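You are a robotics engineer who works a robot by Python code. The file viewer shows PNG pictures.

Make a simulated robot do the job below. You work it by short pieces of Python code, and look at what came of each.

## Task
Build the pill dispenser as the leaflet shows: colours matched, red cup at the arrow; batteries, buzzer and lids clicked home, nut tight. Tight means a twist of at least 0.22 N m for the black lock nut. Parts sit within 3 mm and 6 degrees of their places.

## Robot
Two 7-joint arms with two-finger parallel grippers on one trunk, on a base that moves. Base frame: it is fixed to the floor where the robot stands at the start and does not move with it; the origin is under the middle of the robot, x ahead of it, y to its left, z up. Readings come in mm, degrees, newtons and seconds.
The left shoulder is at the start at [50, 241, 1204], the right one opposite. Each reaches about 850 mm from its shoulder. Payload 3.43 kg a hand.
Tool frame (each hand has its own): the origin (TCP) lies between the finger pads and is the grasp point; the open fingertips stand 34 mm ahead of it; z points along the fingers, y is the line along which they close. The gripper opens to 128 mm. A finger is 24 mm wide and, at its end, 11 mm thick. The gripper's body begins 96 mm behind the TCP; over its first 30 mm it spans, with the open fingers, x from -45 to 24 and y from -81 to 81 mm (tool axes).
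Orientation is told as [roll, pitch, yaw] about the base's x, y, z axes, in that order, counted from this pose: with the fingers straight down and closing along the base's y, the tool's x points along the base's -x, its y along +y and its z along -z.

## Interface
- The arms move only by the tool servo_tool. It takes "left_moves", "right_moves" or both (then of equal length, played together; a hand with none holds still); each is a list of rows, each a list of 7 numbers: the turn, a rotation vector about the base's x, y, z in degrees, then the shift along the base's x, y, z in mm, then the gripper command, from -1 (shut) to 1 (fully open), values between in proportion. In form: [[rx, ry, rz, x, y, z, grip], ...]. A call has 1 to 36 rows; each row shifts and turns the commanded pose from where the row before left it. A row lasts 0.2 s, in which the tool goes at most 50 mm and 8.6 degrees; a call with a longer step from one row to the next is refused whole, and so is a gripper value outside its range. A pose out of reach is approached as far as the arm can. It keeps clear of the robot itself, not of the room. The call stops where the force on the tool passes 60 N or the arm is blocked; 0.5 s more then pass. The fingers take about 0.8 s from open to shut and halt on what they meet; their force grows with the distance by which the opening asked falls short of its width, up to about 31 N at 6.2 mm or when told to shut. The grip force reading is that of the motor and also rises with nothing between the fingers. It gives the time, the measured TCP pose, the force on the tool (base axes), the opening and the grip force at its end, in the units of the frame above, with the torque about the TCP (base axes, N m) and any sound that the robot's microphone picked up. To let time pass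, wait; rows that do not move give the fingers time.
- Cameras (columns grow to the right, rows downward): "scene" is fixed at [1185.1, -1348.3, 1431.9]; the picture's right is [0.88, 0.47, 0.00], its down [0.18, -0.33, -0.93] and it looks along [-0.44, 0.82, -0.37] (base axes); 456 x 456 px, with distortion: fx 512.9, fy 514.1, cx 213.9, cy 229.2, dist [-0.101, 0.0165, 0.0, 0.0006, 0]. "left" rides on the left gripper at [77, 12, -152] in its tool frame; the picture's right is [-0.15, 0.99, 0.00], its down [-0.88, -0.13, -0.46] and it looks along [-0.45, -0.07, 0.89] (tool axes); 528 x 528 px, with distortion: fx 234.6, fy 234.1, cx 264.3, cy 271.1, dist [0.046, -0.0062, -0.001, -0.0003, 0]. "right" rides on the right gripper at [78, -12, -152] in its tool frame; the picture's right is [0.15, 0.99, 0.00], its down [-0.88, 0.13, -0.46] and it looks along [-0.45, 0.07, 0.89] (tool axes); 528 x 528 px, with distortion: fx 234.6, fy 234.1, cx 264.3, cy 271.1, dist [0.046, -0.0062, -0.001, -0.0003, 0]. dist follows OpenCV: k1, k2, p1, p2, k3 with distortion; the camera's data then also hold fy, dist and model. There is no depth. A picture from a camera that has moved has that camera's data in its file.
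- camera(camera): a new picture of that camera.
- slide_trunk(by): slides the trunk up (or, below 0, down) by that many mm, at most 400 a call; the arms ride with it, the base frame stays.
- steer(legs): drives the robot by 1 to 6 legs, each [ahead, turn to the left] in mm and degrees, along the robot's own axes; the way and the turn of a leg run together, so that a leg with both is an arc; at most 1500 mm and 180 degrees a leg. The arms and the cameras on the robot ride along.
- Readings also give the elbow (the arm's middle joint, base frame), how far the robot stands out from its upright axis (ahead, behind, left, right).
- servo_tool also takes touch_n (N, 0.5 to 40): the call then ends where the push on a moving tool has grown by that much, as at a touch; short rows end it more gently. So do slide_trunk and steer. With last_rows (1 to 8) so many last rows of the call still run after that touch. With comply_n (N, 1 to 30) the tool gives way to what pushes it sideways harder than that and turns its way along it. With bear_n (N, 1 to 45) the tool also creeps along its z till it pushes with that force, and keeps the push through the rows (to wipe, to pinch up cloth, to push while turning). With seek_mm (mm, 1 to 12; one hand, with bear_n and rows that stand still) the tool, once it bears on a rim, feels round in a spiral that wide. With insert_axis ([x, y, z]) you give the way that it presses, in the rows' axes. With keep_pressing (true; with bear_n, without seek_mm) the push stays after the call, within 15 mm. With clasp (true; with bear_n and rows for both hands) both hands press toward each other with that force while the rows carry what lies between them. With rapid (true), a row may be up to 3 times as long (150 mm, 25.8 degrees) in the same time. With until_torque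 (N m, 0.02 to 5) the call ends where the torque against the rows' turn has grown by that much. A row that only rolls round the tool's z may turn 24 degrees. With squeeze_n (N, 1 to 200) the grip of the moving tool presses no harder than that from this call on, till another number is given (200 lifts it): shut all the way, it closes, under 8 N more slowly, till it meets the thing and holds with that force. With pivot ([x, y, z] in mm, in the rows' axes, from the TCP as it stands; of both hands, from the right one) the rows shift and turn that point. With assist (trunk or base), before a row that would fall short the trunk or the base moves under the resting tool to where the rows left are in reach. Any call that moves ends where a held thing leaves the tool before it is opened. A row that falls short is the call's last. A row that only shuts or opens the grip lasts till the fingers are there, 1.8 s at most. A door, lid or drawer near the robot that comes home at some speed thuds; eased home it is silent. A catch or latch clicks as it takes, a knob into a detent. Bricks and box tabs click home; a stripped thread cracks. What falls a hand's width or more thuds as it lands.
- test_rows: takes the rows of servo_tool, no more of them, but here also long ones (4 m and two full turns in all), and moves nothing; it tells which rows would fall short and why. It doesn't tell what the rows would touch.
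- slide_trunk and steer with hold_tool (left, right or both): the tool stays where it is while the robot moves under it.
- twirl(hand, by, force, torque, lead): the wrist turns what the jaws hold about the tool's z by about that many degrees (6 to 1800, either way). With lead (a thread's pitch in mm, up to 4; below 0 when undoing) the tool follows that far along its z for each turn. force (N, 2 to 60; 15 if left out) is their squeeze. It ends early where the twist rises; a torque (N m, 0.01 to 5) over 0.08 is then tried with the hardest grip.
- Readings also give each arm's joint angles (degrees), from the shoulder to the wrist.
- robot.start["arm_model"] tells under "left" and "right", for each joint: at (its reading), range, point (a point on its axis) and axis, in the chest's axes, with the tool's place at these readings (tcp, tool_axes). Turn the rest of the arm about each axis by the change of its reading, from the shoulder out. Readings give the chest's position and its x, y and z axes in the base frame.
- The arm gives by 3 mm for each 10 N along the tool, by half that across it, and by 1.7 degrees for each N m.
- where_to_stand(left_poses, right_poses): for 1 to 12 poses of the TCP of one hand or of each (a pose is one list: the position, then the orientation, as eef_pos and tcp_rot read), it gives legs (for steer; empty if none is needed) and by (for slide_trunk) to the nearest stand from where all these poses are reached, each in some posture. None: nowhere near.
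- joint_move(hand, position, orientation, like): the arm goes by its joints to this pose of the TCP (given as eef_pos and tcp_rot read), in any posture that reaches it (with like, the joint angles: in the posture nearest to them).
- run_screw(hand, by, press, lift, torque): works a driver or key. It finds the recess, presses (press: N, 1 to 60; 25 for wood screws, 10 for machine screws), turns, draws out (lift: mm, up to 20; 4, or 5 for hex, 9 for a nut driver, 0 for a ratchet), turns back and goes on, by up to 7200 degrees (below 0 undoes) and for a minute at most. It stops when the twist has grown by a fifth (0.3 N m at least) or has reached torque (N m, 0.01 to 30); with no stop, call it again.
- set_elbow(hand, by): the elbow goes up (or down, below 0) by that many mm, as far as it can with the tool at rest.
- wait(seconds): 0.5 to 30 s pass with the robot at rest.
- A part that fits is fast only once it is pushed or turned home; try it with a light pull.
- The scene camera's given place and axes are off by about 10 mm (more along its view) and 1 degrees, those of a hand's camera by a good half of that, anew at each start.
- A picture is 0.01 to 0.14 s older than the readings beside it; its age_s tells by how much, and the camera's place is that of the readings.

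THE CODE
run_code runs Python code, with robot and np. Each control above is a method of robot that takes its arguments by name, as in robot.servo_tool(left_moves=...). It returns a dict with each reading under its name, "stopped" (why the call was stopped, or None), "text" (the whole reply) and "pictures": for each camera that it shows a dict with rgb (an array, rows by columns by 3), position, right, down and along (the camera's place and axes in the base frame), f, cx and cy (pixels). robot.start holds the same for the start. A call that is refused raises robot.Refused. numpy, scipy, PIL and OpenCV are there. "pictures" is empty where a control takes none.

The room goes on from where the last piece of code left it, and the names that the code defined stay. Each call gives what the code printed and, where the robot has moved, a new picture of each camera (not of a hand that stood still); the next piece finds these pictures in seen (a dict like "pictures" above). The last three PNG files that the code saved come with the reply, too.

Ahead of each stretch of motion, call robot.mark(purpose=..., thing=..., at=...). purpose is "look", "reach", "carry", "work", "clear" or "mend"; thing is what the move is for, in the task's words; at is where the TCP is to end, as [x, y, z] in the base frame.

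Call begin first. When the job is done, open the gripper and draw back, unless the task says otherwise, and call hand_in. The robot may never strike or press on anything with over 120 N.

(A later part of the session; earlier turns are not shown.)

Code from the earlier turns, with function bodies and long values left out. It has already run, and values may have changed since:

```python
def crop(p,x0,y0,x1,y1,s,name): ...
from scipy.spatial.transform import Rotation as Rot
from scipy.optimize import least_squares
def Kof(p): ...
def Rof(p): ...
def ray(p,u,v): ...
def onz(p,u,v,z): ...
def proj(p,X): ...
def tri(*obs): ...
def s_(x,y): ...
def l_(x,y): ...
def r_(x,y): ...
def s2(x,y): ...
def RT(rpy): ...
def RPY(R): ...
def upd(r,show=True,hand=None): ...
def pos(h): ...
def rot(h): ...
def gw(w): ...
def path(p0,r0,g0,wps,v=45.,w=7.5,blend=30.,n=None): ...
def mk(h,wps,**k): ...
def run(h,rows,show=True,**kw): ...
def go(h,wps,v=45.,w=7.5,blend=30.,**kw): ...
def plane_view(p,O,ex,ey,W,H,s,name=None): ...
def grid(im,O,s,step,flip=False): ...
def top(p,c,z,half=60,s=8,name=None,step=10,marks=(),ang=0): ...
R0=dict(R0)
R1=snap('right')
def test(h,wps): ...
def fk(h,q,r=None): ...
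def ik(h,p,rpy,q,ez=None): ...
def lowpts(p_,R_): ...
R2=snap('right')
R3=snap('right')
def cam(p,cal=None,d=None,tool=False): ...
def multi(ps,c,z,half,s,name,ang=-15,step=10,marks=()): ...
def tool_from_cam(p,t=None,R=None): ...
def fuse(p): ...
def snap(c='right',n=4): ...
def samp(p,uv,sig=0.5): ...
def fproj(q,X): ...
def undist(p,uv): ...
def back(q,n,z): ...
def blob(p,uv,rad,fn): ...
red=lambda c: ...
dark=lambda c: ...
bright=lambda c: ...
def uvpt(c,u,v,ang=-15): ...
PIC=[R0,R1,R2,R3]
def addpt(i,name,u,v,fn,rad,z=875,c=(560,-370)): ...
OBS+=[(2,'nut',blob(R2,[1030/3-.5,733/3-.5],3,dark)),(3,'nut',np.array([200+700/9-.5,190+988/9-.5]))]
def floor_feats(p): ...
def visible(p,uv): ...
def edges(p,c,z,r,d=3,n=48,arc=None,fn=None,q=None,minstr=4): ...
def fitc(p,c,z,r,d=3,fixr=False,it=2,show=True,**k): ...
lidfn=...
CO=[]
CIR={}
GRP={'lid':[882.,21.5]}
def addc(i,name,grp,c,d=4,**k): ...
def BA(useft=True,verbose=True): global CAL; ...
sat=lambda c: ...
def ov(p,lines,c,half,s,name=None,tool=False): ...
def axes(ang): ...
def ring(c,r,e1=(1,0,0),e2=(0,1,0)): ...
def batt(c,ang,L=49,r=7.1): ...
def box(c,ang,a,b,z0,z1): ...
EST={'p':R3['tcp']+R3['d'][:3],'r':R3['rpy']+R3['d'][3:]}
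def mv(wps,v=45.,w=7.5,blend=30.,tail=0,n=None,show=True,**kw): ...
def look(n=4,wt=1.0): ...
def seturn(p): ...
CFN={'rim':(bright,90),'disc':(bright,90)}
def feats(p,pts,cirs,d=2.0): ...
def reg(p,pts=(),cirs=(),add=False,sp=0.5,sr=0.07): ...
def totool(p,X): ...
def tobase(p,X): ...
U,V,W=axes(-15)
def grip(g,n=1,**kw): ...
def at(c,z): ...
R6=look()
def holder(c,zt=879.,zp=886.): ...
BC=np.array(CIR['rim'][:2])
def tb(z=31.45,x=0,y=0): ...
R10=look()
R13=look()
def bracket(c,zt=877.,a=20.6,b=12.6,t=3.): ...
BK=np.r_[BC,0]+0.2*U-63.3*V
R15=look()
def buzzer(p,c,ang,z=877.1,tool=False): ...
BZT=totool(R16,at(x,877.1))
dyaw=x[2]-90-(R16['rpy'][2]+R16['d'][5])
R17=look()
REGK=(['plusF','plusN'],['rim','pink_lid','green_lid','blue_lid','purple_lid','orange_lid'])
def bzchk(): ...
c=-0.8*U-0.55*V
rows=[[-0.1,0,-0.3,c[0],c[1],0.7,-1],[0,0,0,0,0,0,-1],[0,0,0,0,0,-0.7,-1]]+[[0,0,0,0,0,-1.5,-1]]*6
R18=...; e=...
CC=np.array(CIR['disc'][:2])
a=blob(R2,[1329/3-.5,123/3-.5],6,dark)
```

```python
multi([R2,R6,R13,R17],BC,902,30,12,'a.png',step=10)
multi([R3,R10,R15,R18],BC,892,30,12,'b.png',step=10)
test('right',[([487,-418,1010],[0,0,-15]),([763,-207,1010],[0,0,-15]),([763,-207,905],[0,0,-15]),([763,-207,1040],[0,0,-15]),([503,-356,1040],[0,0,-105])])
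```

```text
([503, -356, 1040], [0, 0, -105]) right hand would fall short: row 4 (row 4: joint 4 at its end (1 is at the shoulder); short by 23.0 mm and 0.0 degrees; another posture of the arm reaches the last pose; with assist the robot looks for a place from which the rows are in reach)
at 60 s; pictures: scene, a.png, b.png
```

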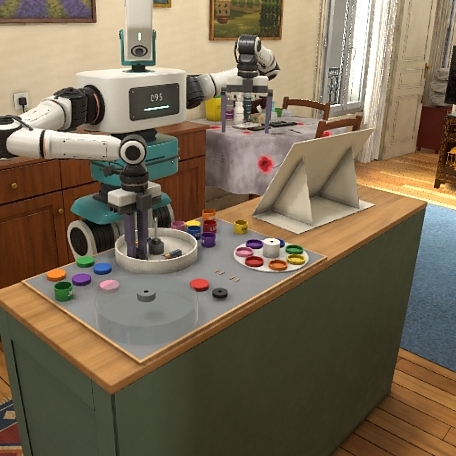

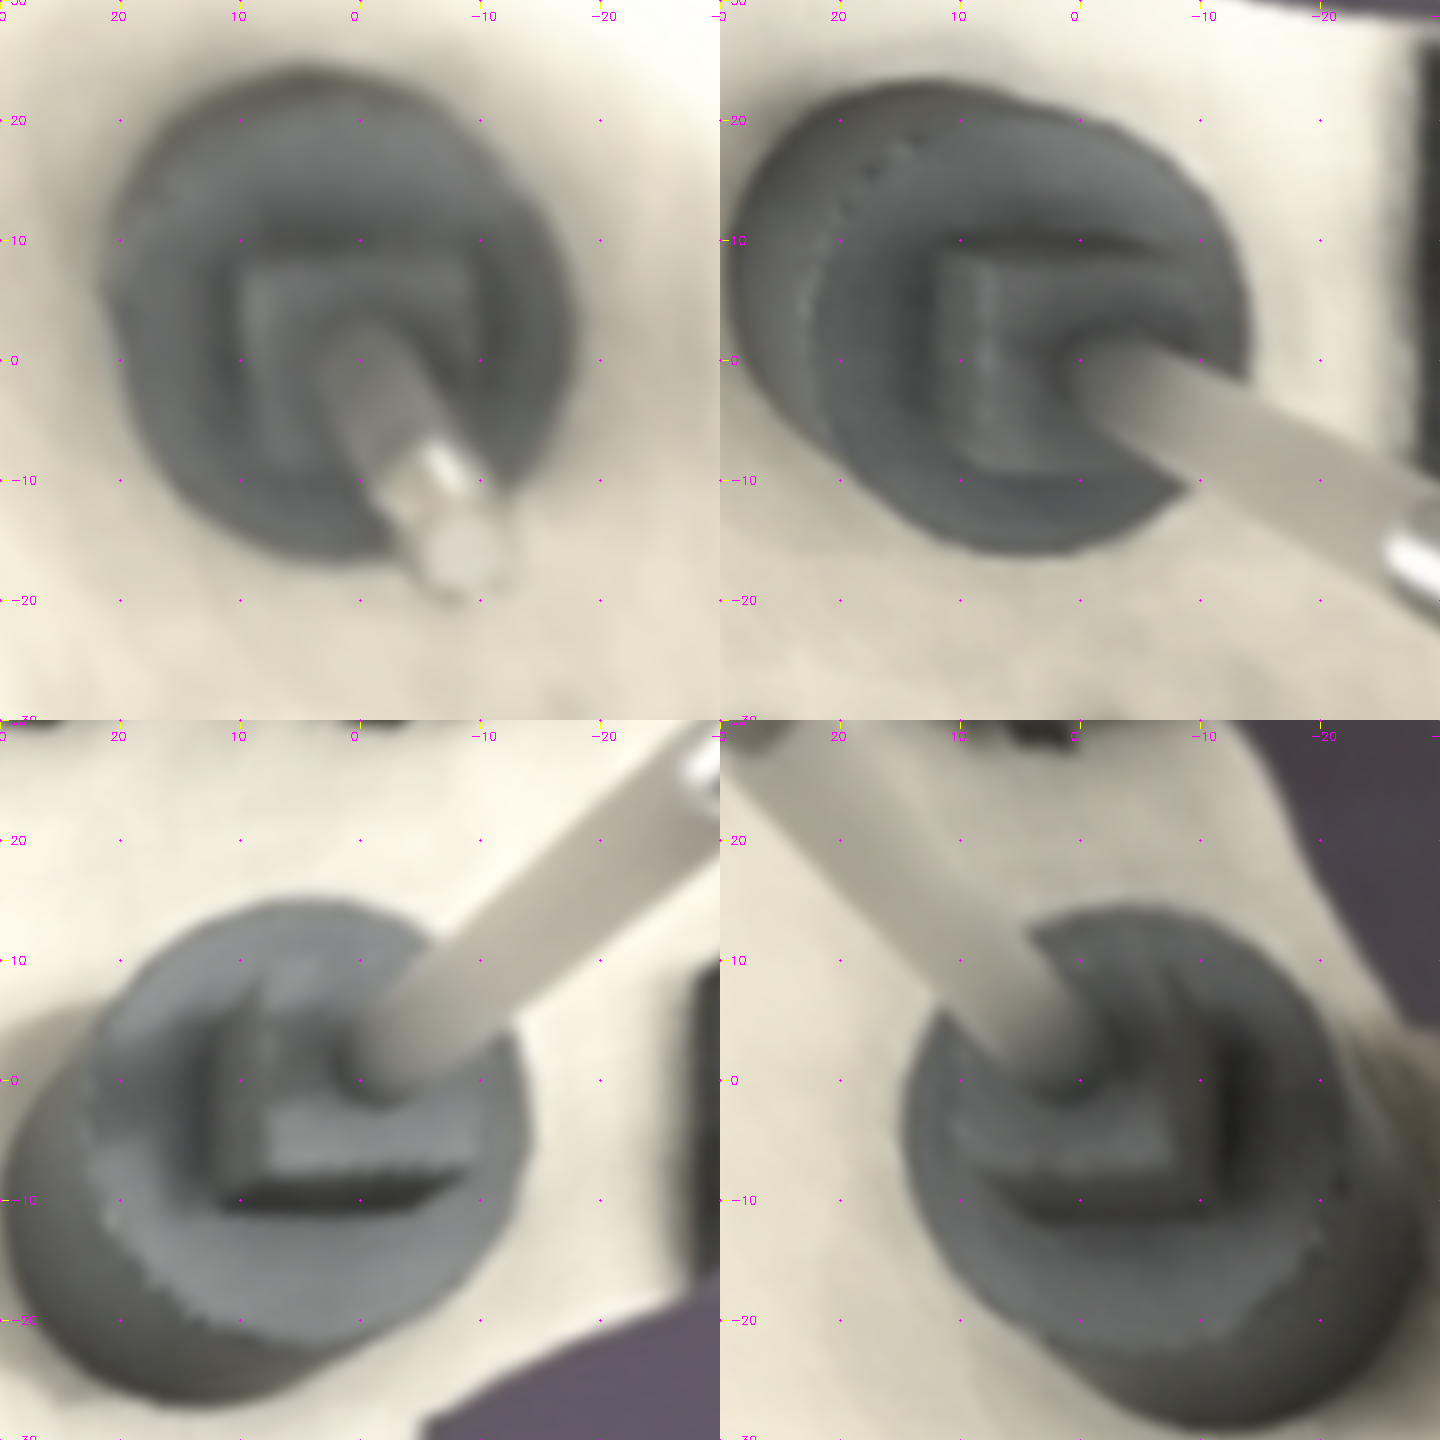

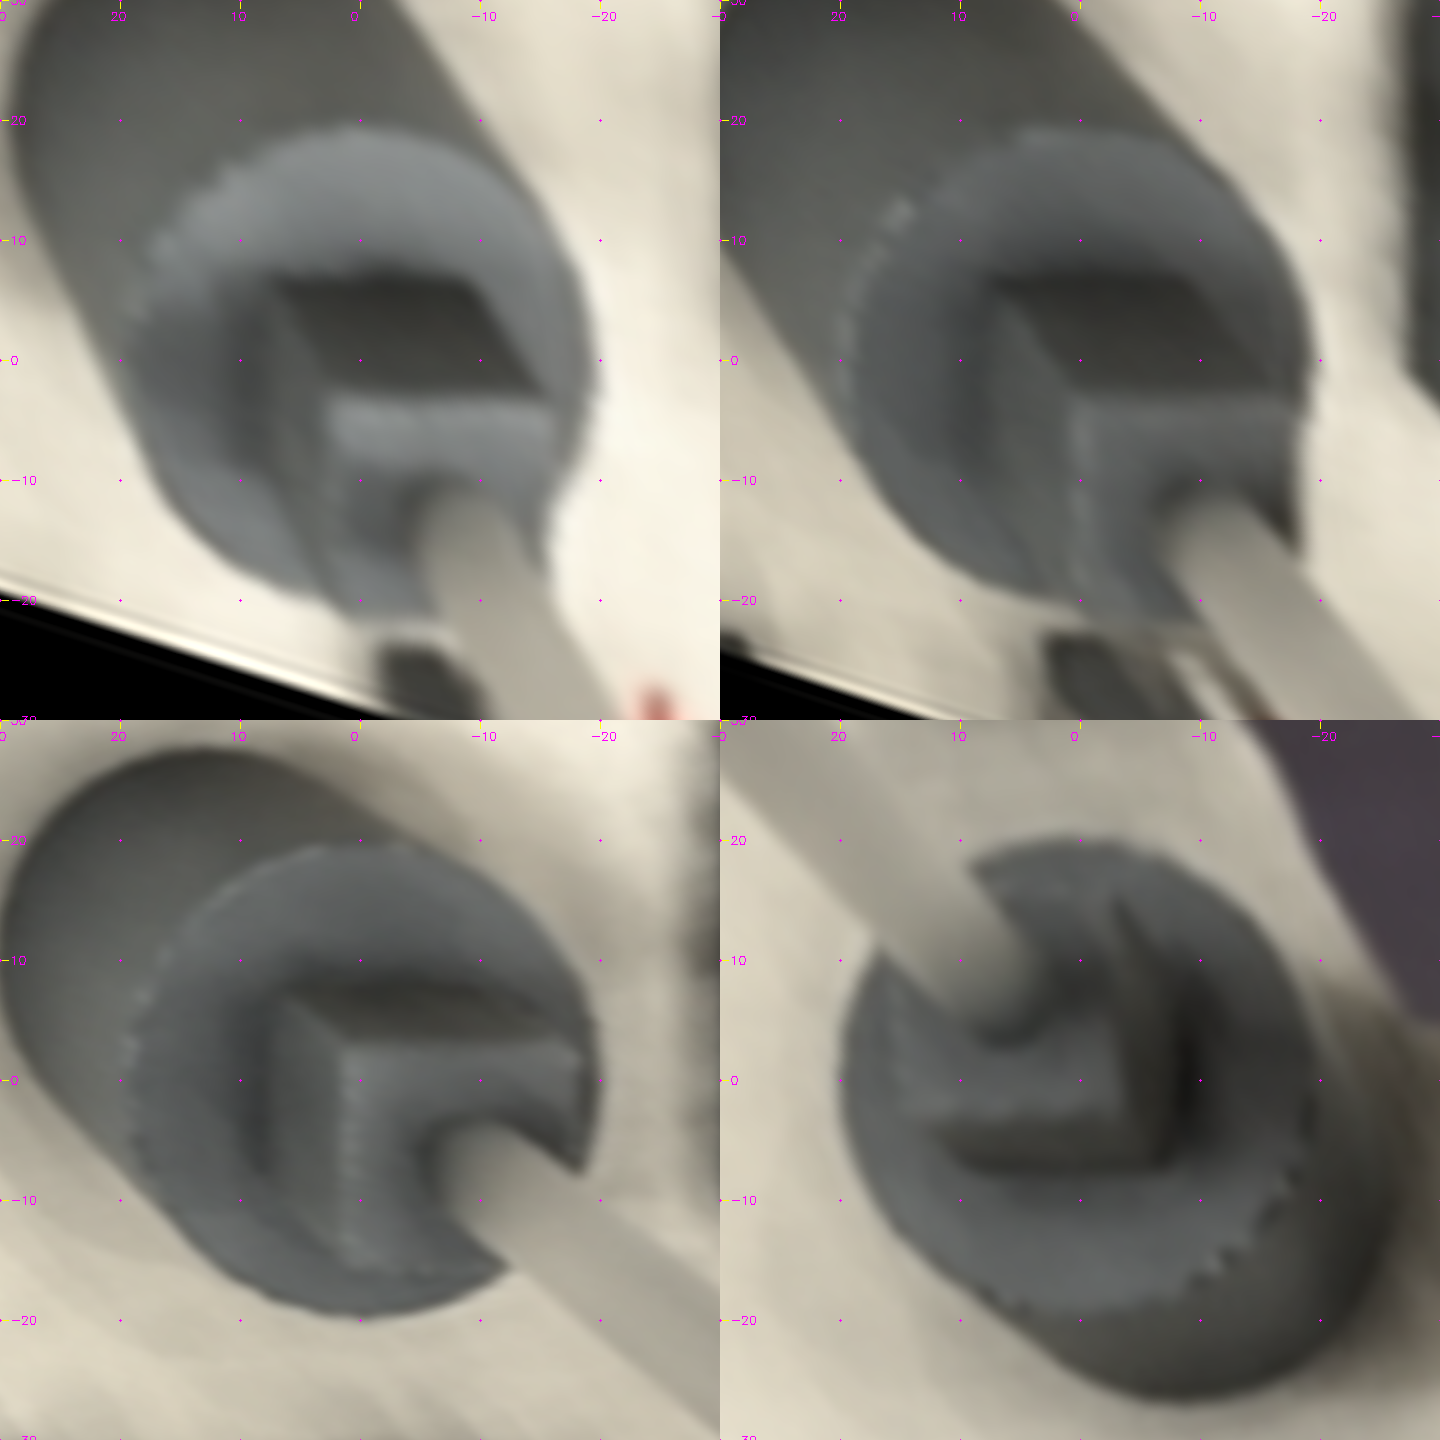

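```python
def tcp_for(G,rpy,tp): return np.array(G,float)-RT(rpy)@np.array(tp,float)
rc=[0,-8,-15];tc=tcp_for(at(CC,886),rc,[0,0,21]);print(tc)
test('right',[([487,-418,1000],[0,0,-15]),(tc+[0,0,60],rc),(tc,rc),(tc+[0,0,50],rc),([640,-290,1035],[0,-8,-60]),([503,-356,1035],[0,-8,-105])])
robot.mark(purpose='clear',thing='buzzer',at=at(BK,965).tolist())
grip(gw(32))
EST['p']=np.array([487.0,-418.3,914.1]);EST['r']=np.array([0,0,-15.])
robot.mark(purpose='reach',thing='carousel',at=tc.tolist())
mv([(at(BK,962),None,None),(at(BK+90*U,972),None,gw(45)),(tc+[0,0,70],rc,gw(56)),(tc+[0,0,34],None,None)],v=38,blend=25,tail=2)
for n in('purple','blue','green'):
    k=dict(purple=-2,blue=-3,green=3)[n];a=np.radians(-105.07+k*360/7);CIR[n+'_well']=[CC[0]+70*np.cos(a),CC[1]+70*np.sin(a),'well'];CFN[n+'_well']=(sat,48)
R19=look();reg(R19,[],['rim','disc','pink_well','red_well','orange_well','yellow_well'])
f=fitc(R19,CC,899.5,22,2.5,fn=bright);print(totool(R19,at(f[0],886)))
ov(R19,[ring(at(f[0],899.5),f[1])],at(CC,886),130,5,'a.png');
```

```text
[ 760.12 -206.22  906.8 ]
([503, -356, 1035], [0, -8, -105]) every row is in reach
right pos [486.4, -419.2, 914.4] rot [-0.1, 0.0, -15.0] F [-0.3, 0.7, 0.3] T [0.01, 0.02, -0.02] w 31.9 gf 0.1
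t 61.1 stopped: None | right joints allow a turn about the tool's z of: [300.0, -40.0] / stops so far: 1
right pos [761.4, -206.3, 940.8] rot [0.1, -8.1, -15.2] F [0.2, 1.3, -0.5] T [0.02, 0.01, 0.02] w 55.7 gf 0.0
t 64.4 stopped: None | right joints allow a turn about the tool's z of: [310.0, -30.0] / stops so far: 1
fused [ 761.57 -206.3   941.03] [  0.13  -8.15 -15.21] minus aim [ 1.45 -0.08  0.23] [ 0.13 -0.15 -0.21] | read-cam [-0.34  0.01 -0.46]
reg d [-0.82 -0.33  0.18  0.02  0.    0.03] {'prior': 1.9, 'disc': 1.4, 'pink_well': 3.3, 'red_well': 2.2, 'orange_well': 2.3, 'yellow_well': 3.5}
true [ 760.75 -206.63  941.21] [  0.15  -8.15 -15.18]
c [ 762.73 -207.13] r 21.93 n 24 med 0.07
[ 5.8  -0.1  54.95]
at 64 s; pictures: scene, right, a.png
```

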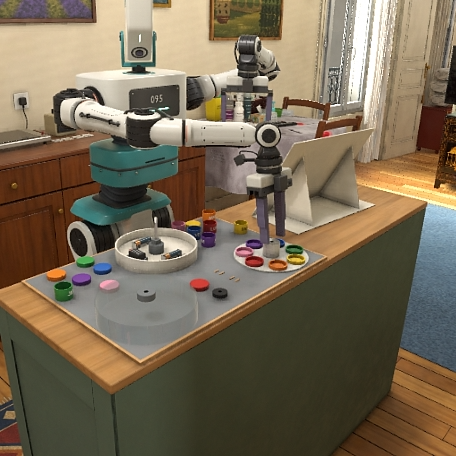

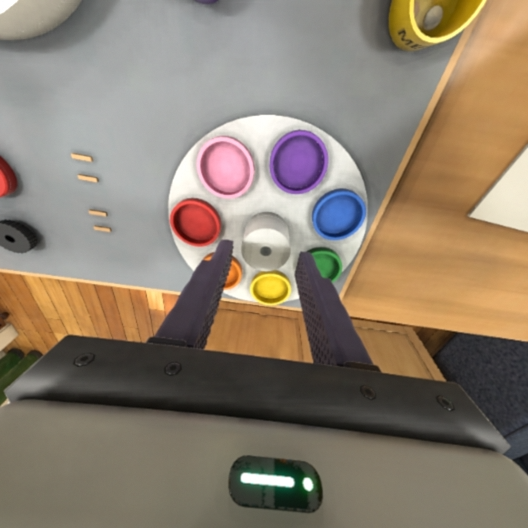

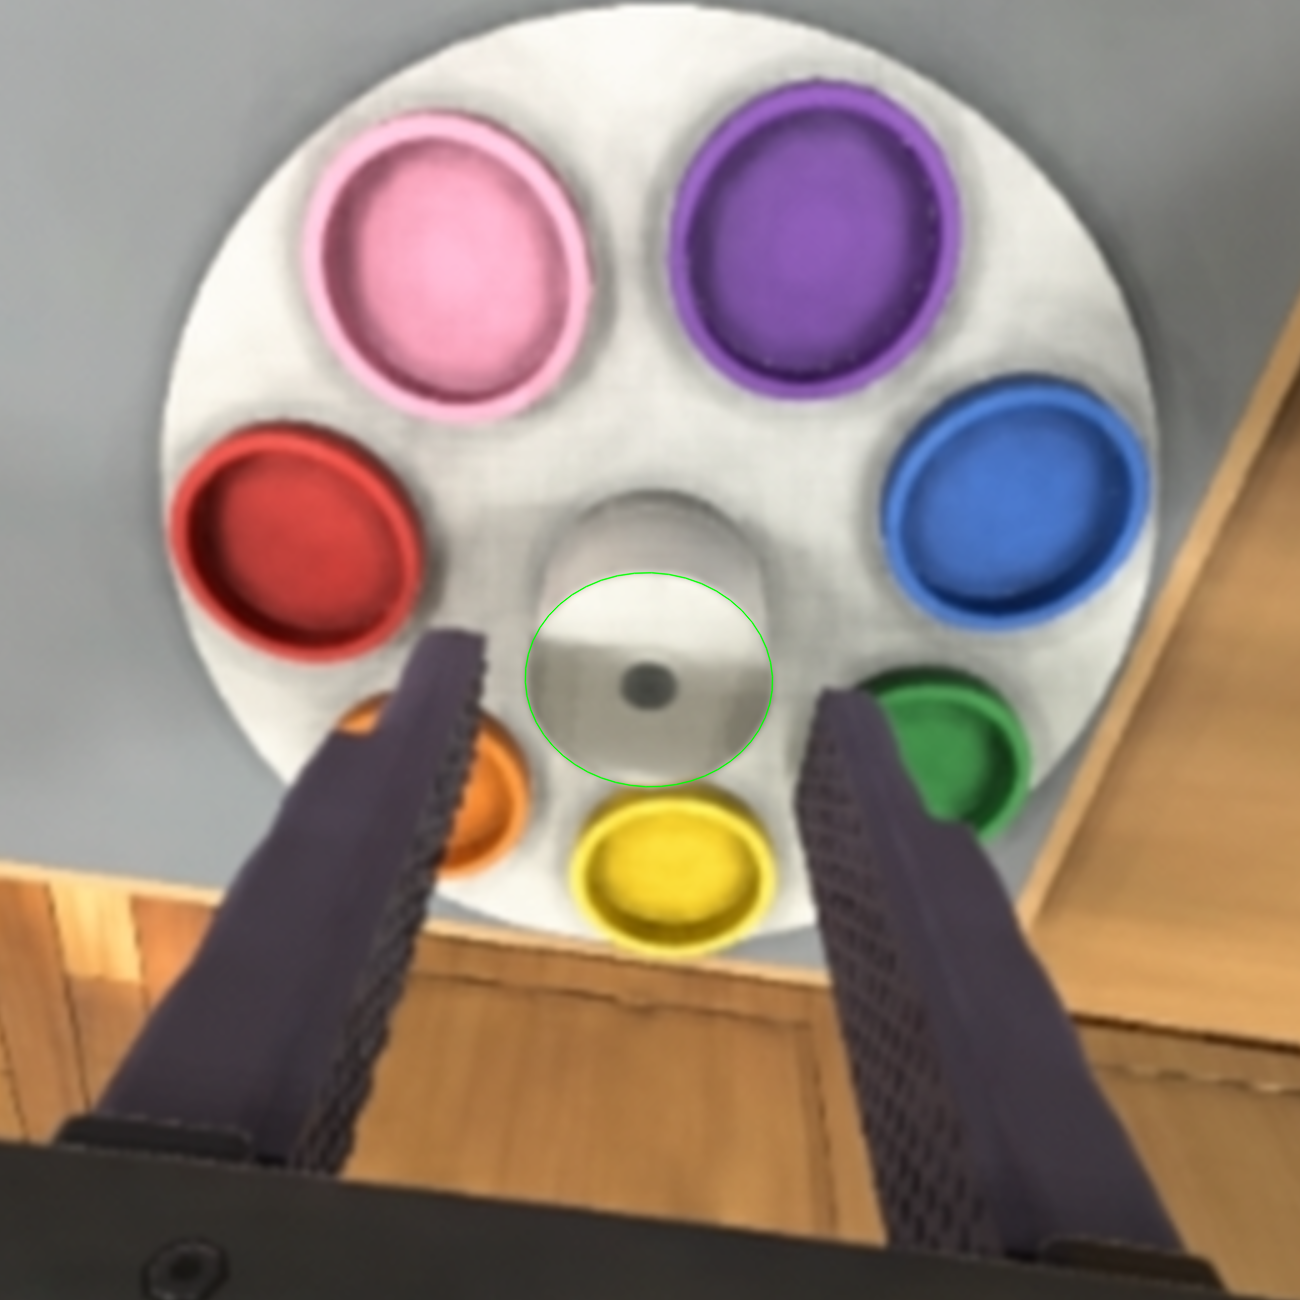

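```python
for p in (R10,R13,R15,R17,R19):
    PIC.append(p);i=len(PIC)-1
    o,c=feats(p,['plusN'] if p is R17 else [],{id(R10):['rim','disc','pink_well','red_well','orange_well'],id(R13):['rim','red_lid'],id(R15):['rim','disc','pink_well','red_well','orange_well','red_lid'],id(R17):['rim','pink_lid','green_lid','blue_lid','purple_lid','orange_lid'],id(R19):['disc','pink_well','red_well','yellow_well']}[id(p)],1.5)
    OBS+=[(i,n,uv) for n,uv in o];CO+=[(i,n,nn) for n,nn in c]
BA()
BC=np.array(CIR['rim'][:2]);CC=np.array(CIR['disc'][:2])
multi([R1,R13,R2,R15],[530,-165],889,120,3,'a.png',step=20)
multi([R0,R2,R17,R18],[420,-630],889,40,8,'b.png',step=10)
```

```text
CAL [ 5.16  0.27 -0.21  0.6  -0.4  -0.72] sd [0.31 0.23 1.07 0.04 0.05 0.06] extra [-0.47  0.62 -0.09  1.18]
[[ 0.41  0.44 -0.49  0.04  0.07  0.02]
 [ 0.02 -0.8   0.21 -0.04 -0.05 -0.06]
 [ 0.33 -0.14  0.27 -0.03 -0.08 -0.04]
 [ 0.2  -0.74  0.71 -0.03  0.02 -0.02]
 [-0.45 -0.06 -0.63 -0.03 -0.01 -0.02]
 [ 0.31  0.14 -0.26 -0.01  0.04  0.02]
 [-0.08  0.06  0.21  0.01  0.01  0.06]
 [-0.55  0.64 -0.14  0.04  0.06  0.03]
 [ 0.34  0.69 -0.1   0.04 -0.01  0.  ]
 [-0.16  0.09  0.29 -0.03  0.03  0.02]
 [-0.38 -0.33 -0.09  0.02 -0.    0.02]]
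{'prior': 0.7, 'pts': 0.45, 'cir': 0.27, 'floor': 0.3, 'ft': 0.31} [ 0.19 -0.12  0.02 -0.16 -0.01 -0.07 -0.07  0.34  0.24  0.19 -0.04 -0.03]
{'d1': [642.5, -336.9, 877.7], 'd2': [653.0, -334.2, 877.8], 'd3': [648.5, -359.9, 877.8], 'd4': [659.1, -357.2, 877.7], 'nut': [742.6, -461.3, 872.9], 'plusF': [549.8, -410.6, 869.9], 'plusN': [437.7, -380.8, 869.8]}
{'green_lid': [375.7, -486.0], 'blue_lid': [436.7, -494.1], 'orange_lid': [364.7, -577.5], 'purple_lid': [430.9, -563.8], 'pink_lid': [508.7, -557.1], 'red_lid': [682.7, -447.4], 'yellow_lid': [482.7, -130.2], 'rim': [503.2, -356.6], 'red_well': [744.8, -274.6], 'orange_well': [804.6, -263.4], 'pink_well': [698.8, -235.0], 'yellow_well': [832.9, -209.6], 'disc': [763.0, -207.0], 'purple_well': [701.1, -174.2], 'blue_well': [750.0, -138.2], 'green_well': [808.7, -154.0]}
{'lid': [867.71, 22.3], 'rim': [893.66, 106.07], 'well': [869.76, 24.0], 'disc': [861.36, 98.1]}
at 64 s; pictures: a.png, b.png
```

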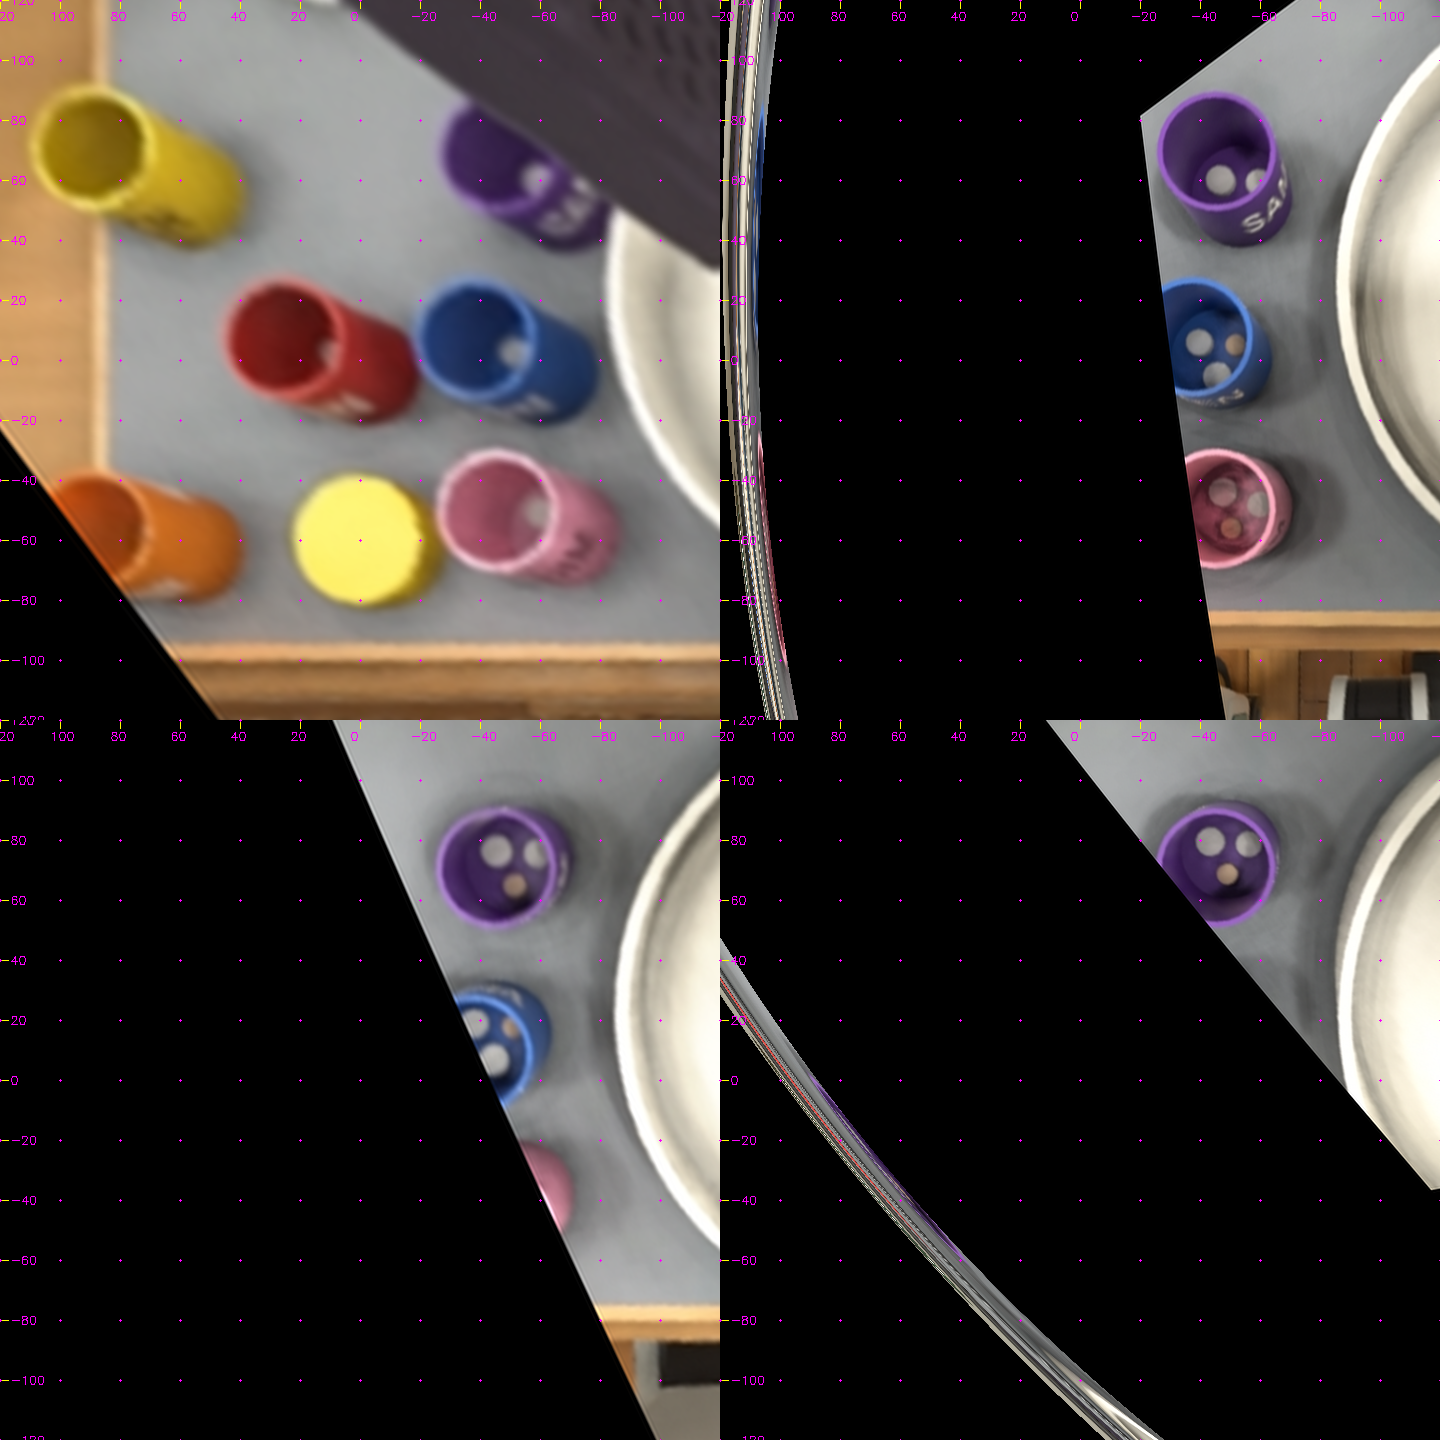

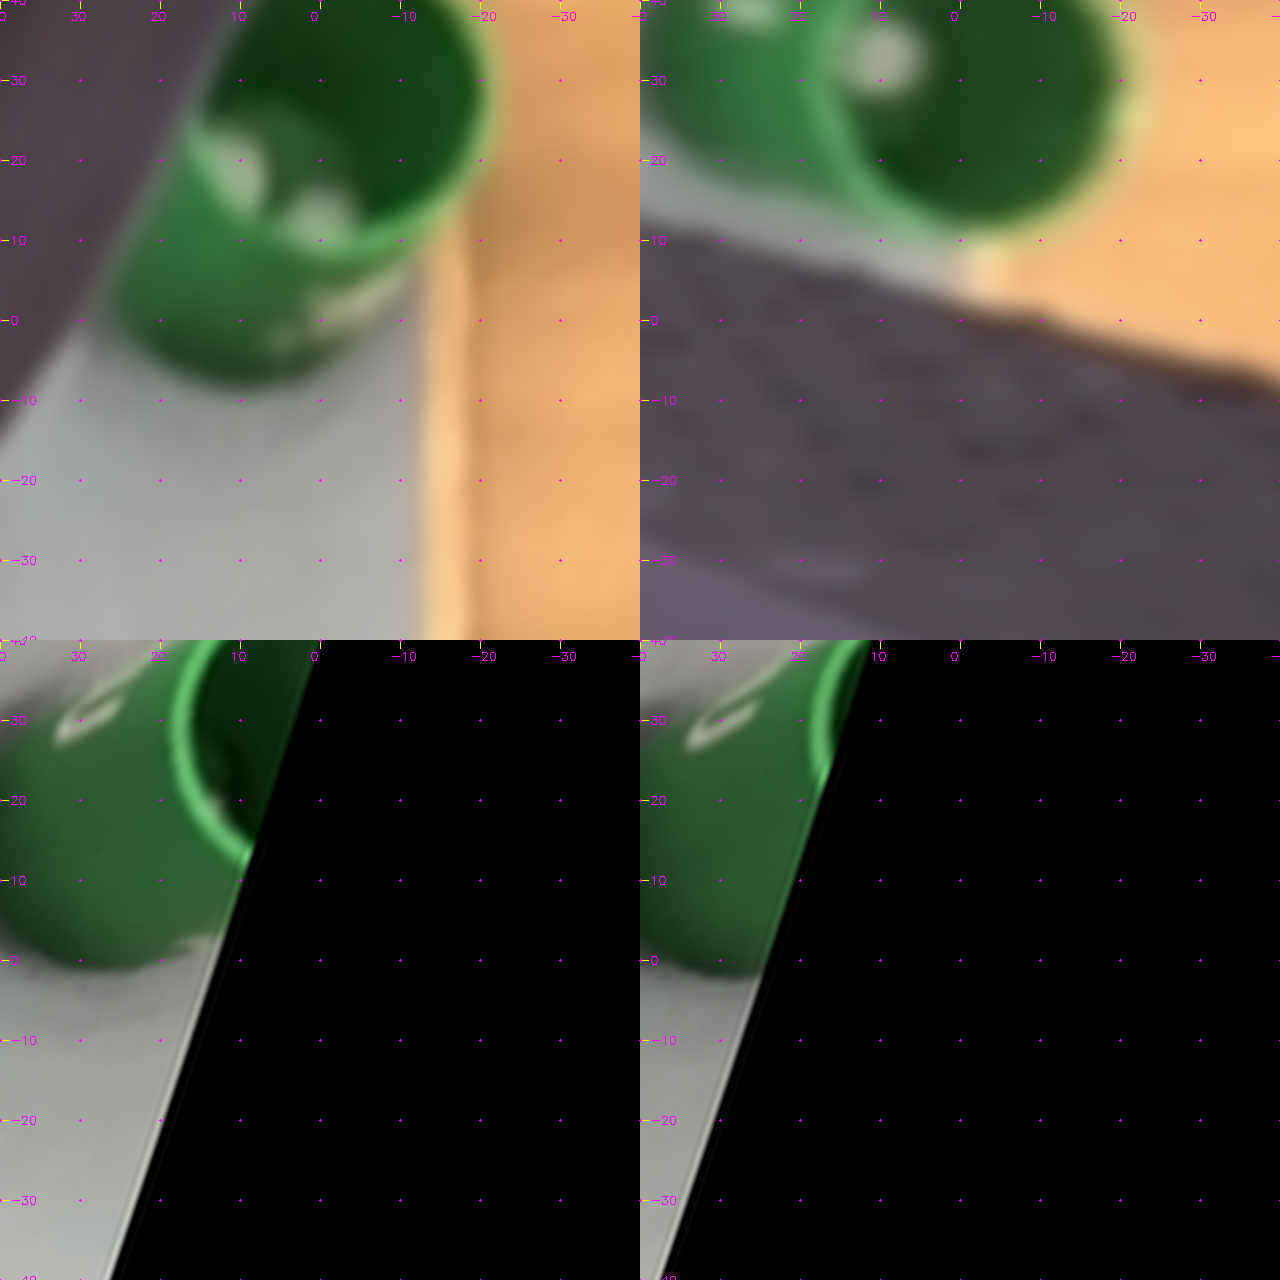

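```python
GRP['cup']=[888.,18.]
cups0=dict(purple=(70,-45.5),blue=(8,-38),pink=(-50,-45),red=(7,26),yellow=(71,90),orange=(-57,90))
cupfn=lambda c:-c.max(1)
idx={id(p):i for i,p in enumerate(PIC)}
for p,ns in ((R0,['purple','blue']),(R1,['blue','pink','red','yellow']),(R2,['purple']),(R3,['purple']),(R10,['purple']),(R13,['purple','blue','pink']),(R15,['purple']),(R17,['purple','blue']),(R6,['purple'])):
    for n in ns: addc(idx[id(p)],n+'_cup','cup',uvpt([530,-165],*cups0[n]),d=2.2,fn=cupfn)
for p in (R0,R2): addc(idx[id(p)],'green_cup','cup',uvpt([420,-630],29.5,-1),d=2.2,fn=cupfn)
for n in lidfn: CFN[n+'_cup']=(cupfn,48)
BA()
BC=np.array(CIR['rim'][:2]);CC=np.array(CIR['disc'][:2]);MAT=857.6
tc=tcp_for(at(CC,886.5),rc,[0,0,21]);EST['p']+=0.4*(R19['tcp']+R19['d'][:3]-EST['p'])
mv([(tc,rc,None)],v=15,tail=1)
grip(-1)
R20=look();reg(R20,[],['disc','pink_well','red_well','purple_well','blue_well','yellow_cup'])
print(totool(R20,at(CC,886.5)))
```

```text
0 purple_cup [ 586.21 -226.6 ] 16.99 43
0 blue_cup [ 528.07 -203.38] 16.74 26
1 blue_cup [ 527.67 -203.08] 17.05 48
1 pink_cup [ 469.85 -195.66] 17.13 48
1 red_cup [ 544.41 -141.14] 17.15 47
1 yellow_cup [622.22 -96.38] 17.05 48
2 purple_cup [ 586.38 -226.71] 17.75 48
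3 purple_cup [ 586.68 -226.67] 17.87 46
6 purple_cup [ 586.6  -226.72] 17.91 44
7 purple_cup [ 586.21 -226.74] 17.92 48
7 blue_cup [ 527.97 -203.14] 17.92 31
7 pink_cup [ 470.44 -195.66] 17.90 30
8 purple_cup [ 586.44 -226.74] 17.95 37
9 purple_cup [ 585.96 -226.83] 17.65 48
9 blue_cup [ 527.82 -203.29] 17.64 32
5 purple_cup [ 586.24 -226.86] 17.90 30
0 green_cup [ 446.76 -641.14] 16.40 9
2 green_cup [ 447.05 -640.06] 17.69 29
CAL [ 5.24  0.19 -0.24  0.58 -0.4  -0.72] sd [0.3  0.23 1.07 0.03 0.04 0.06] extra [-0.46  0.65 -0.03  1.92]
[[ 0.39  0.39 -0.52  0.05  0.05 -0.03]
 [-0.03 -0.9   0.21 -0.02 -0.05 -0.08]
 [ 0.33 -0.23  0.19  0.   -0.07 -0.03]
 [ 0.17 -0.75  0.7  -0.01  0.03  0.  ]
 [-0.48 -0.06 -0.62 -0.02 -0.01  0.  ]
 [ 0.36  0.21 -0.22 -0.01  0.05  0.02]
 [-0.1   0.06  0.21  0.01  0.    0.08]
 [-0.54  0.75 -0.16  0.03  0.07  0.03]
 [ 0.36  0.74 -0.07  0.03 -0.01  0.01]
 [-0.12  0.1   0.28 -0.03  0.02  0.01]
 [-0.34 -0.31 -0.04  0.02 -0.    0.02]]
{'prior': 0.71, 'pts': 0.46, 'cir': 0.29, 'floor': 0.3, 'ft': 0.31} [ 0.22 -0.08  0.05 -0.12 -0.   -0.09 -0.07  0.33  0.24  0.2   0.01 -0.02]
{'d1': [642.5, -336.8, 877.9], 'd2': [653.0, -334.1, 877.9], 'd3': [648.6, -359.9, 877.9], 'd4': [659.1, -357.2, 877.8], 'nut': [742.6, -461.2, 873.0], 'plusF': [549.8, -410.5, 869.9], 'plusN': [437.8, -380.8, 869.8]}
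{'green_lid': [375.7, -486.0], 'blue_lid': [436.7, -494.1], 'orange_lid': [364.6, -577.5], 'purple_lid': [430.8, -563.8], 'pink_lid': [508.6, -557.2], 'red_lid': [682.8, -447.4], 'yellow_lid': [483.0, -129.9], 'rim': [503.2, -356.6], 'red_well': [744.8, -274.5], 'orange_well': [804.5, -263.3], 'pink_well': [698.7, -235.0], 'yellow_well': [832.8, -209.5], 'disc': [762.9, -207.0], 'purple_well': [701.1, -174.2], 'blue_well': [750.0, -138.2], 'green_well': [808.7, -154.0], 'purple_cup': [586.4, -226.7], 'blue_cup': [528.0, -203.0], 'pink_cup': [470.4, -195.6], 'red_cup': [544.9, -140.8], 'yellow_cup': [622.9, -95.9], 'green_cup': [447.2, -640.0]}
{'lid': [867.67, 22.3], 'rim': [893.71, 106.08], 'well': [869.94, 23.98], 'disc': [861.57, 98.05], 'cup': [887.86, 17.8]}
right pos [761.0, -207.5, 905.7] rot [0.1, -8.1, -15.2] F [-0.5, 0.1, 0.2] T [-0.01, 0.01, 0.0] w 55.7 gf 0.1
t 65.5 stopped: None | right joints allow a turn about the tool's z of: [310.0, -30.0] / stops so far: 1
right pos [761.0, -206.0, 905.1] rot [0.1, -8.3, -15.2] F [0.2, 0.4, -0.1] T [0.06, 0.03, 0.02] w 43.5 gf 30.6
t 66.7 stopped: None | right joints allow a turn about the tool's z of: [310.0, -30.0] / stops so far: 1
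fused [ 761.47 -206.29  905.95] [  0.08  -8.27 -15.2 ] minus aim [ 1.36 -0.09 -1.35] [ 0.08 -0.27 -0.2 ] | read-cam [-0.94  0.58 -1.69]
reg d [-0.27 -0.18 -0.2   0.08  0.02  0.1 ] {'prior': 2.0, 'disc': 2.1, 'pink_well': 3.9, 'red_well': 2.4, 'purple_well': 2.7, 'blue_well': 2.1, 'yellow_cup': 2.9}
true [ 761.2  -206.47  905.75] [  0.16  -8.25 -15.11]
[ 0.98 -0.07 19.31]
at 67 s; pictures: scene, right
```

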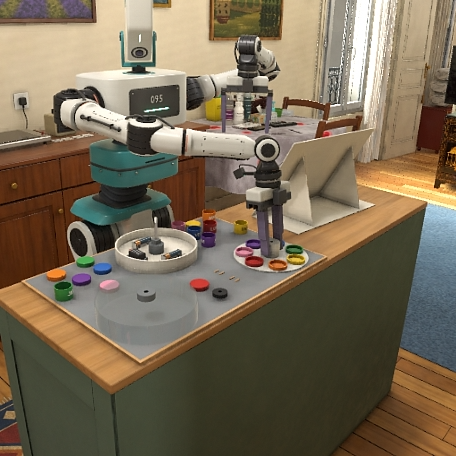

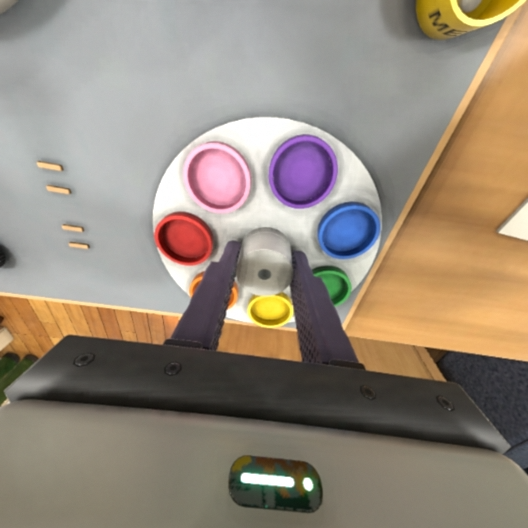

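```python
def Tof(p):
    d=p.get('d',np.zeros(6));T=np.eye(4);T[:3,:3]=Rot.from_rotvec(np.radians(d[3:])).as_matrix()@RT(p['rpy']);T[:3,3]=p['tcp']+d[:3];return T
def Tz(c,ang):
    T=np.eye(4);T[:3,:3]=Rot.from_euler('z',ang,degrees=True).as_matrix();T[:3,3]=c;return T
def aimfor(Tobj,Tto):
    T=Tobj@np.linalg.inv(Tto);return T[:3,3],RPY(T[:3,:3])
def objcam(p,Tto):
    q=cam(p,tool=True);Ti=np.linalg.inv(Tto);q['position']=Ti[:3,:3]@q['position']+Ti[:3,3]
    q['right'],q['down'],q['along']=Rof(q)@Ti[:3,:3].T;return q
def dT(x):
    T=np.eye(4);T[:3,:3]=Rot.from_rotvec(np.radians(x[3:])).as_matrix();T[:3,3]=x[:3];return T
def fit_held(p,T0,circs,pts=(),sp=(1,1,1),sr=(1,1,1),show=True):
    x=np.zeros(6)
    for it in range(2):
        q=objcam(p,T0@dT(x));E=[]
        for c,z,r,fn,n in circs:
            uv=edges(p,c,z,r,2.5 if it==0 else 1.5,n=n,fn=fn,q=q)
            if len(uv)>8: E.append((np.array(c),z,r,undist(p,uv)))
        Pp=[(np.array(X,float),blob(p,fproj(q,X)[0],rad*235/np.linalg.norm(X-q['position']),fn)) for X,fn,rad in pts]
        def f(x):
            q=objcam(p,T0@dT(x));o=[x[:3]/np.array(sp),x[3:]/np.array(sr)]
            for c,z,r,nn in E:
                Y=back(q,nn,z);e=(np.hypot(*(Y[:,:2]-c).T)-r)/(np.linalg.norm(Y-q['position'],axis=1)/235)/0.3
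                o.append(np.sign(e)*np.sqrt(4*np.log1p(e*e/4))*min(1,np.sqrt(8/len(e))))
            for X,uv in Pp: o.append((fproj(q,X)[0]-uv)/0.2)
            return np.concatenate(o)
        s=least_squares(f,x);x=s.x
    if show: print('held change',x,'cost %.1f'%s.cost)
    return T0@dT(x)
order=['red','orange','yellow','green','blue','purple','pink']
wl={n:70*np.array([np.cos(k*2*np.pi/7),np.sin(k*2*np.pi/7)]) for k,n in enumerate(order)}
ra=np.mean([(np.degrees(np.arctan2(*(np.array(CIR[n+'_well'][:2])-CC)[::-1]))-order.index(n)*360/7+180)%360-180 for n in('red','orange','yellow','pink')]);print(ra)
CARC=[(wl[n],12.3,24.0,sat,48) for n in('pink','purple','blue','red','yellow')]+[((0,0),3.95,98.05,bright,90)]
CARP=[(np.array([0,0,42.4]),dark,7.)]
TC=np.linalg.inv(Tof(R20))@Tz(at(CC,MAT),ra)
TC=fit_held(R20,TC,CARC,CARP,sr=(.1,.1,.5),sp=(1,1,.3))
t,rr=aimfor(Tz(at(BC,970),-194.95),TC);print(t,rr)
robot.mark(purpose='carry',thing='carousel',at=aimfor(Tz(at(BC,892.5),-194.95),TC)[0].tolist())
p0=EST['p'];m=p0+0.45*(t-p0)
r=mv([(p0+[0,0,50],None,None),(at(m,t[2]+16),[0,-8.1,-55],None),(t+[0,0,16],rr,None),(t,None,None)],v=32,w=6.5,blend=20,tail=3)
R21=look();reg(R21,[],['red_lid','yellow_lid','purple_cup','blue_cup','pink_cup','red_cup'])
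TC2=fit_held(R21,TC,CARC[:5],CARP)
T=Tof(R21)@TC2;print('carousel',T[:3,3]-at(BC,0),Rot.from_matrix(T[:3,:3]).as_euler('xyz',degrees=True))
crop(R21,60,0,480,380,3,'a.png')
```

```text
-105.01146837379876
held change [-0.08 -0.16  0.22  0.13 -0.02  0.08] cost 24.3
[ 503.54 -355.07 1017.93] [   0.17   -8.09 -105.14]
right pos [505.8, -354.0, 1016.1] rot [-0.1, -8.4, -105.1] F [-0.3, 0.2, -1.8] T [0.01, -0.05, 0.01] w 43.5 gf 31.4
t 71.0 stopped: None | right joints allow a turn about the tool's z of: [190.0, -140.0] / stops so far: 1
fused [ 505.6  -354.15 1016.52] [  -0.03   -8.37 -105.07] minus aim [ 2.06  0.92 -1.41] [-0.2  -0.27  0.07] | read-cam [ 0.39  0.29 -0.85]
reg d [-0.75 -0.13 -0.02 -0.    0.04 -0.01] {'prior': 1.6, 'red_lid': 1.5, 'purple_cup': 1.2, 'blue_cup': 1.8, 'pink_cup': 0.7}
true [ 504.85 -354.28 1016.51] [  -0.03   -8.33 -105.08]
held change [-0.05  0.01 -0.09  0.25  0.03 -0.  ] cost 21.8
carousel [  1.1    0.59 968.5 ] [  0.54  -0.21 165.08]
at 71 s; pictures: scene, right, a.png
```

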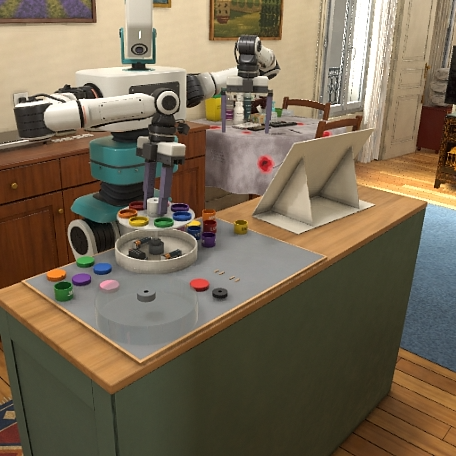

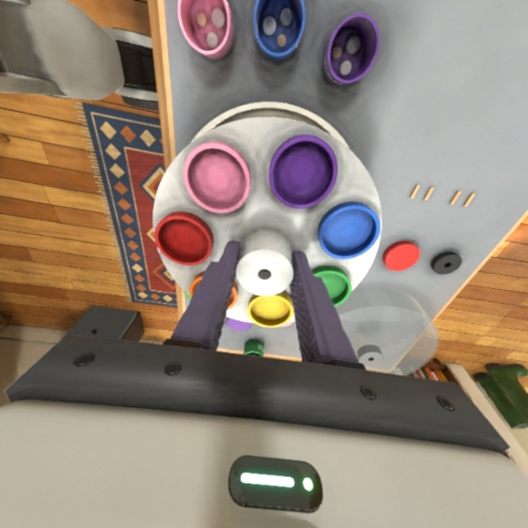

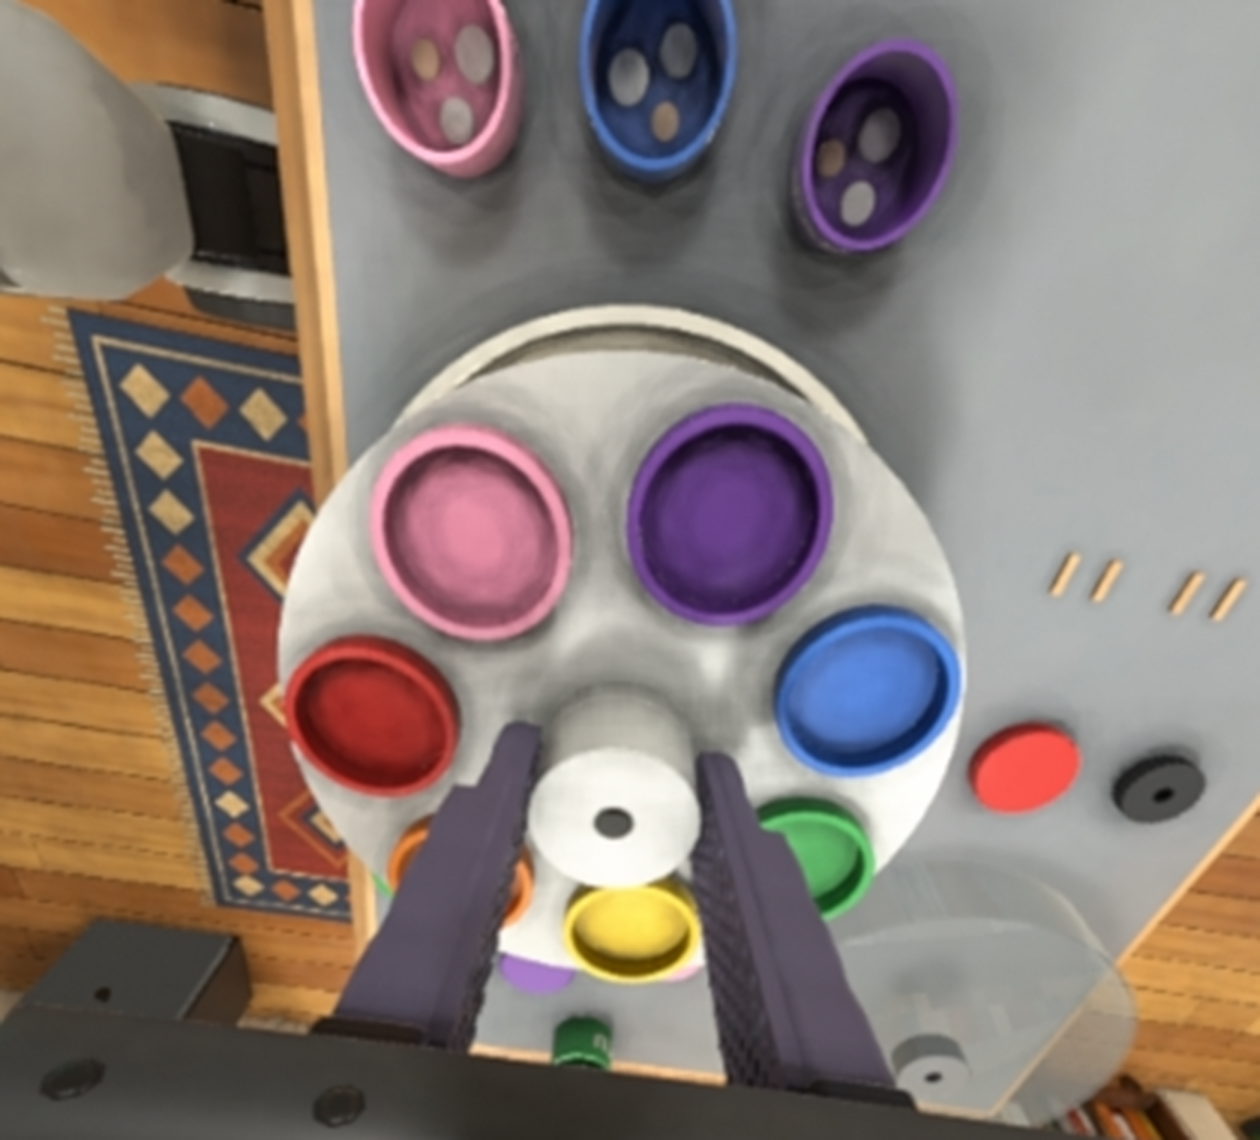

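```python
rows=[[0.15,0,0,-0.9,-0.45,-2,-1]]+[[0,0,0,0,0,-4.,-1]]*5+[[0,0,0,0,0,-5.,-1]]*9+[[0,0,0,0,0,-3.,-1]]*5
r=run('right',rows,touch_n=4)
R22=look();reg(R22,[],['red_lid','purple_cup','blue_cup','pink_cup'])
TC2=fit_held(R22,TC,CARC[:5],CARP)
T=Tof(R22)@TC2;print('carousel',T[:3,3]-at(BC,0),Rot.from_matrix(T[:3,:3]).as_euler('xyz',degrees=True))
crop(R22,60,0,480,380,3,'a.png')
```

```text
right pos [504.1, -355.0, 941.7] rot [-0.1, -8.3, -105.1] F [0.0, 0.9, -3.1] T [0.04, 0.03, 0.01] w 43.5 gf 30.8
t 75.5 stopped: stopped in row 20 (right hand): the force on the tool changed by as much as was asked; the commanded pose now lies on the row's line, as far along as the tool got | right joints allow a turn about the tool's z of: [200.0, -140.0] / stops so far: 1 / stopped in row 20 (right hand): the force on the tool changed by as much as was asked; the commanded pose now lies on the row's line, as far along as the tool got
fused [ 504.45 -355.55  942.1 ] [  -0.03   -8.36 -105.06] minus aim [  0.9   -0.48 -75.83] [-0.2  -0.26  0.08] | read-cam [-0.7   1.09 -0.79]
reg d [-0.36 -0.03 -0.21  0.03  0.04 -0.  ] {'prior': 1.1, 'red_lid': 1.9, 'purple_cup': 1.4, 'blue_cup': 1.2, 'pink_cup': 1.1}
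true [ 504.08 -355.58  941.89] [  -0.     -8.32 -105.06]
held change [ 0.14  0.41 -2.22  1.94 -1.14 -0.  ] cost 74.5
carousel [  0.04  -1.02 891.75] [  2.19  -1.38 165.07]
at 76 s; pictures: scene, right, a.png
```

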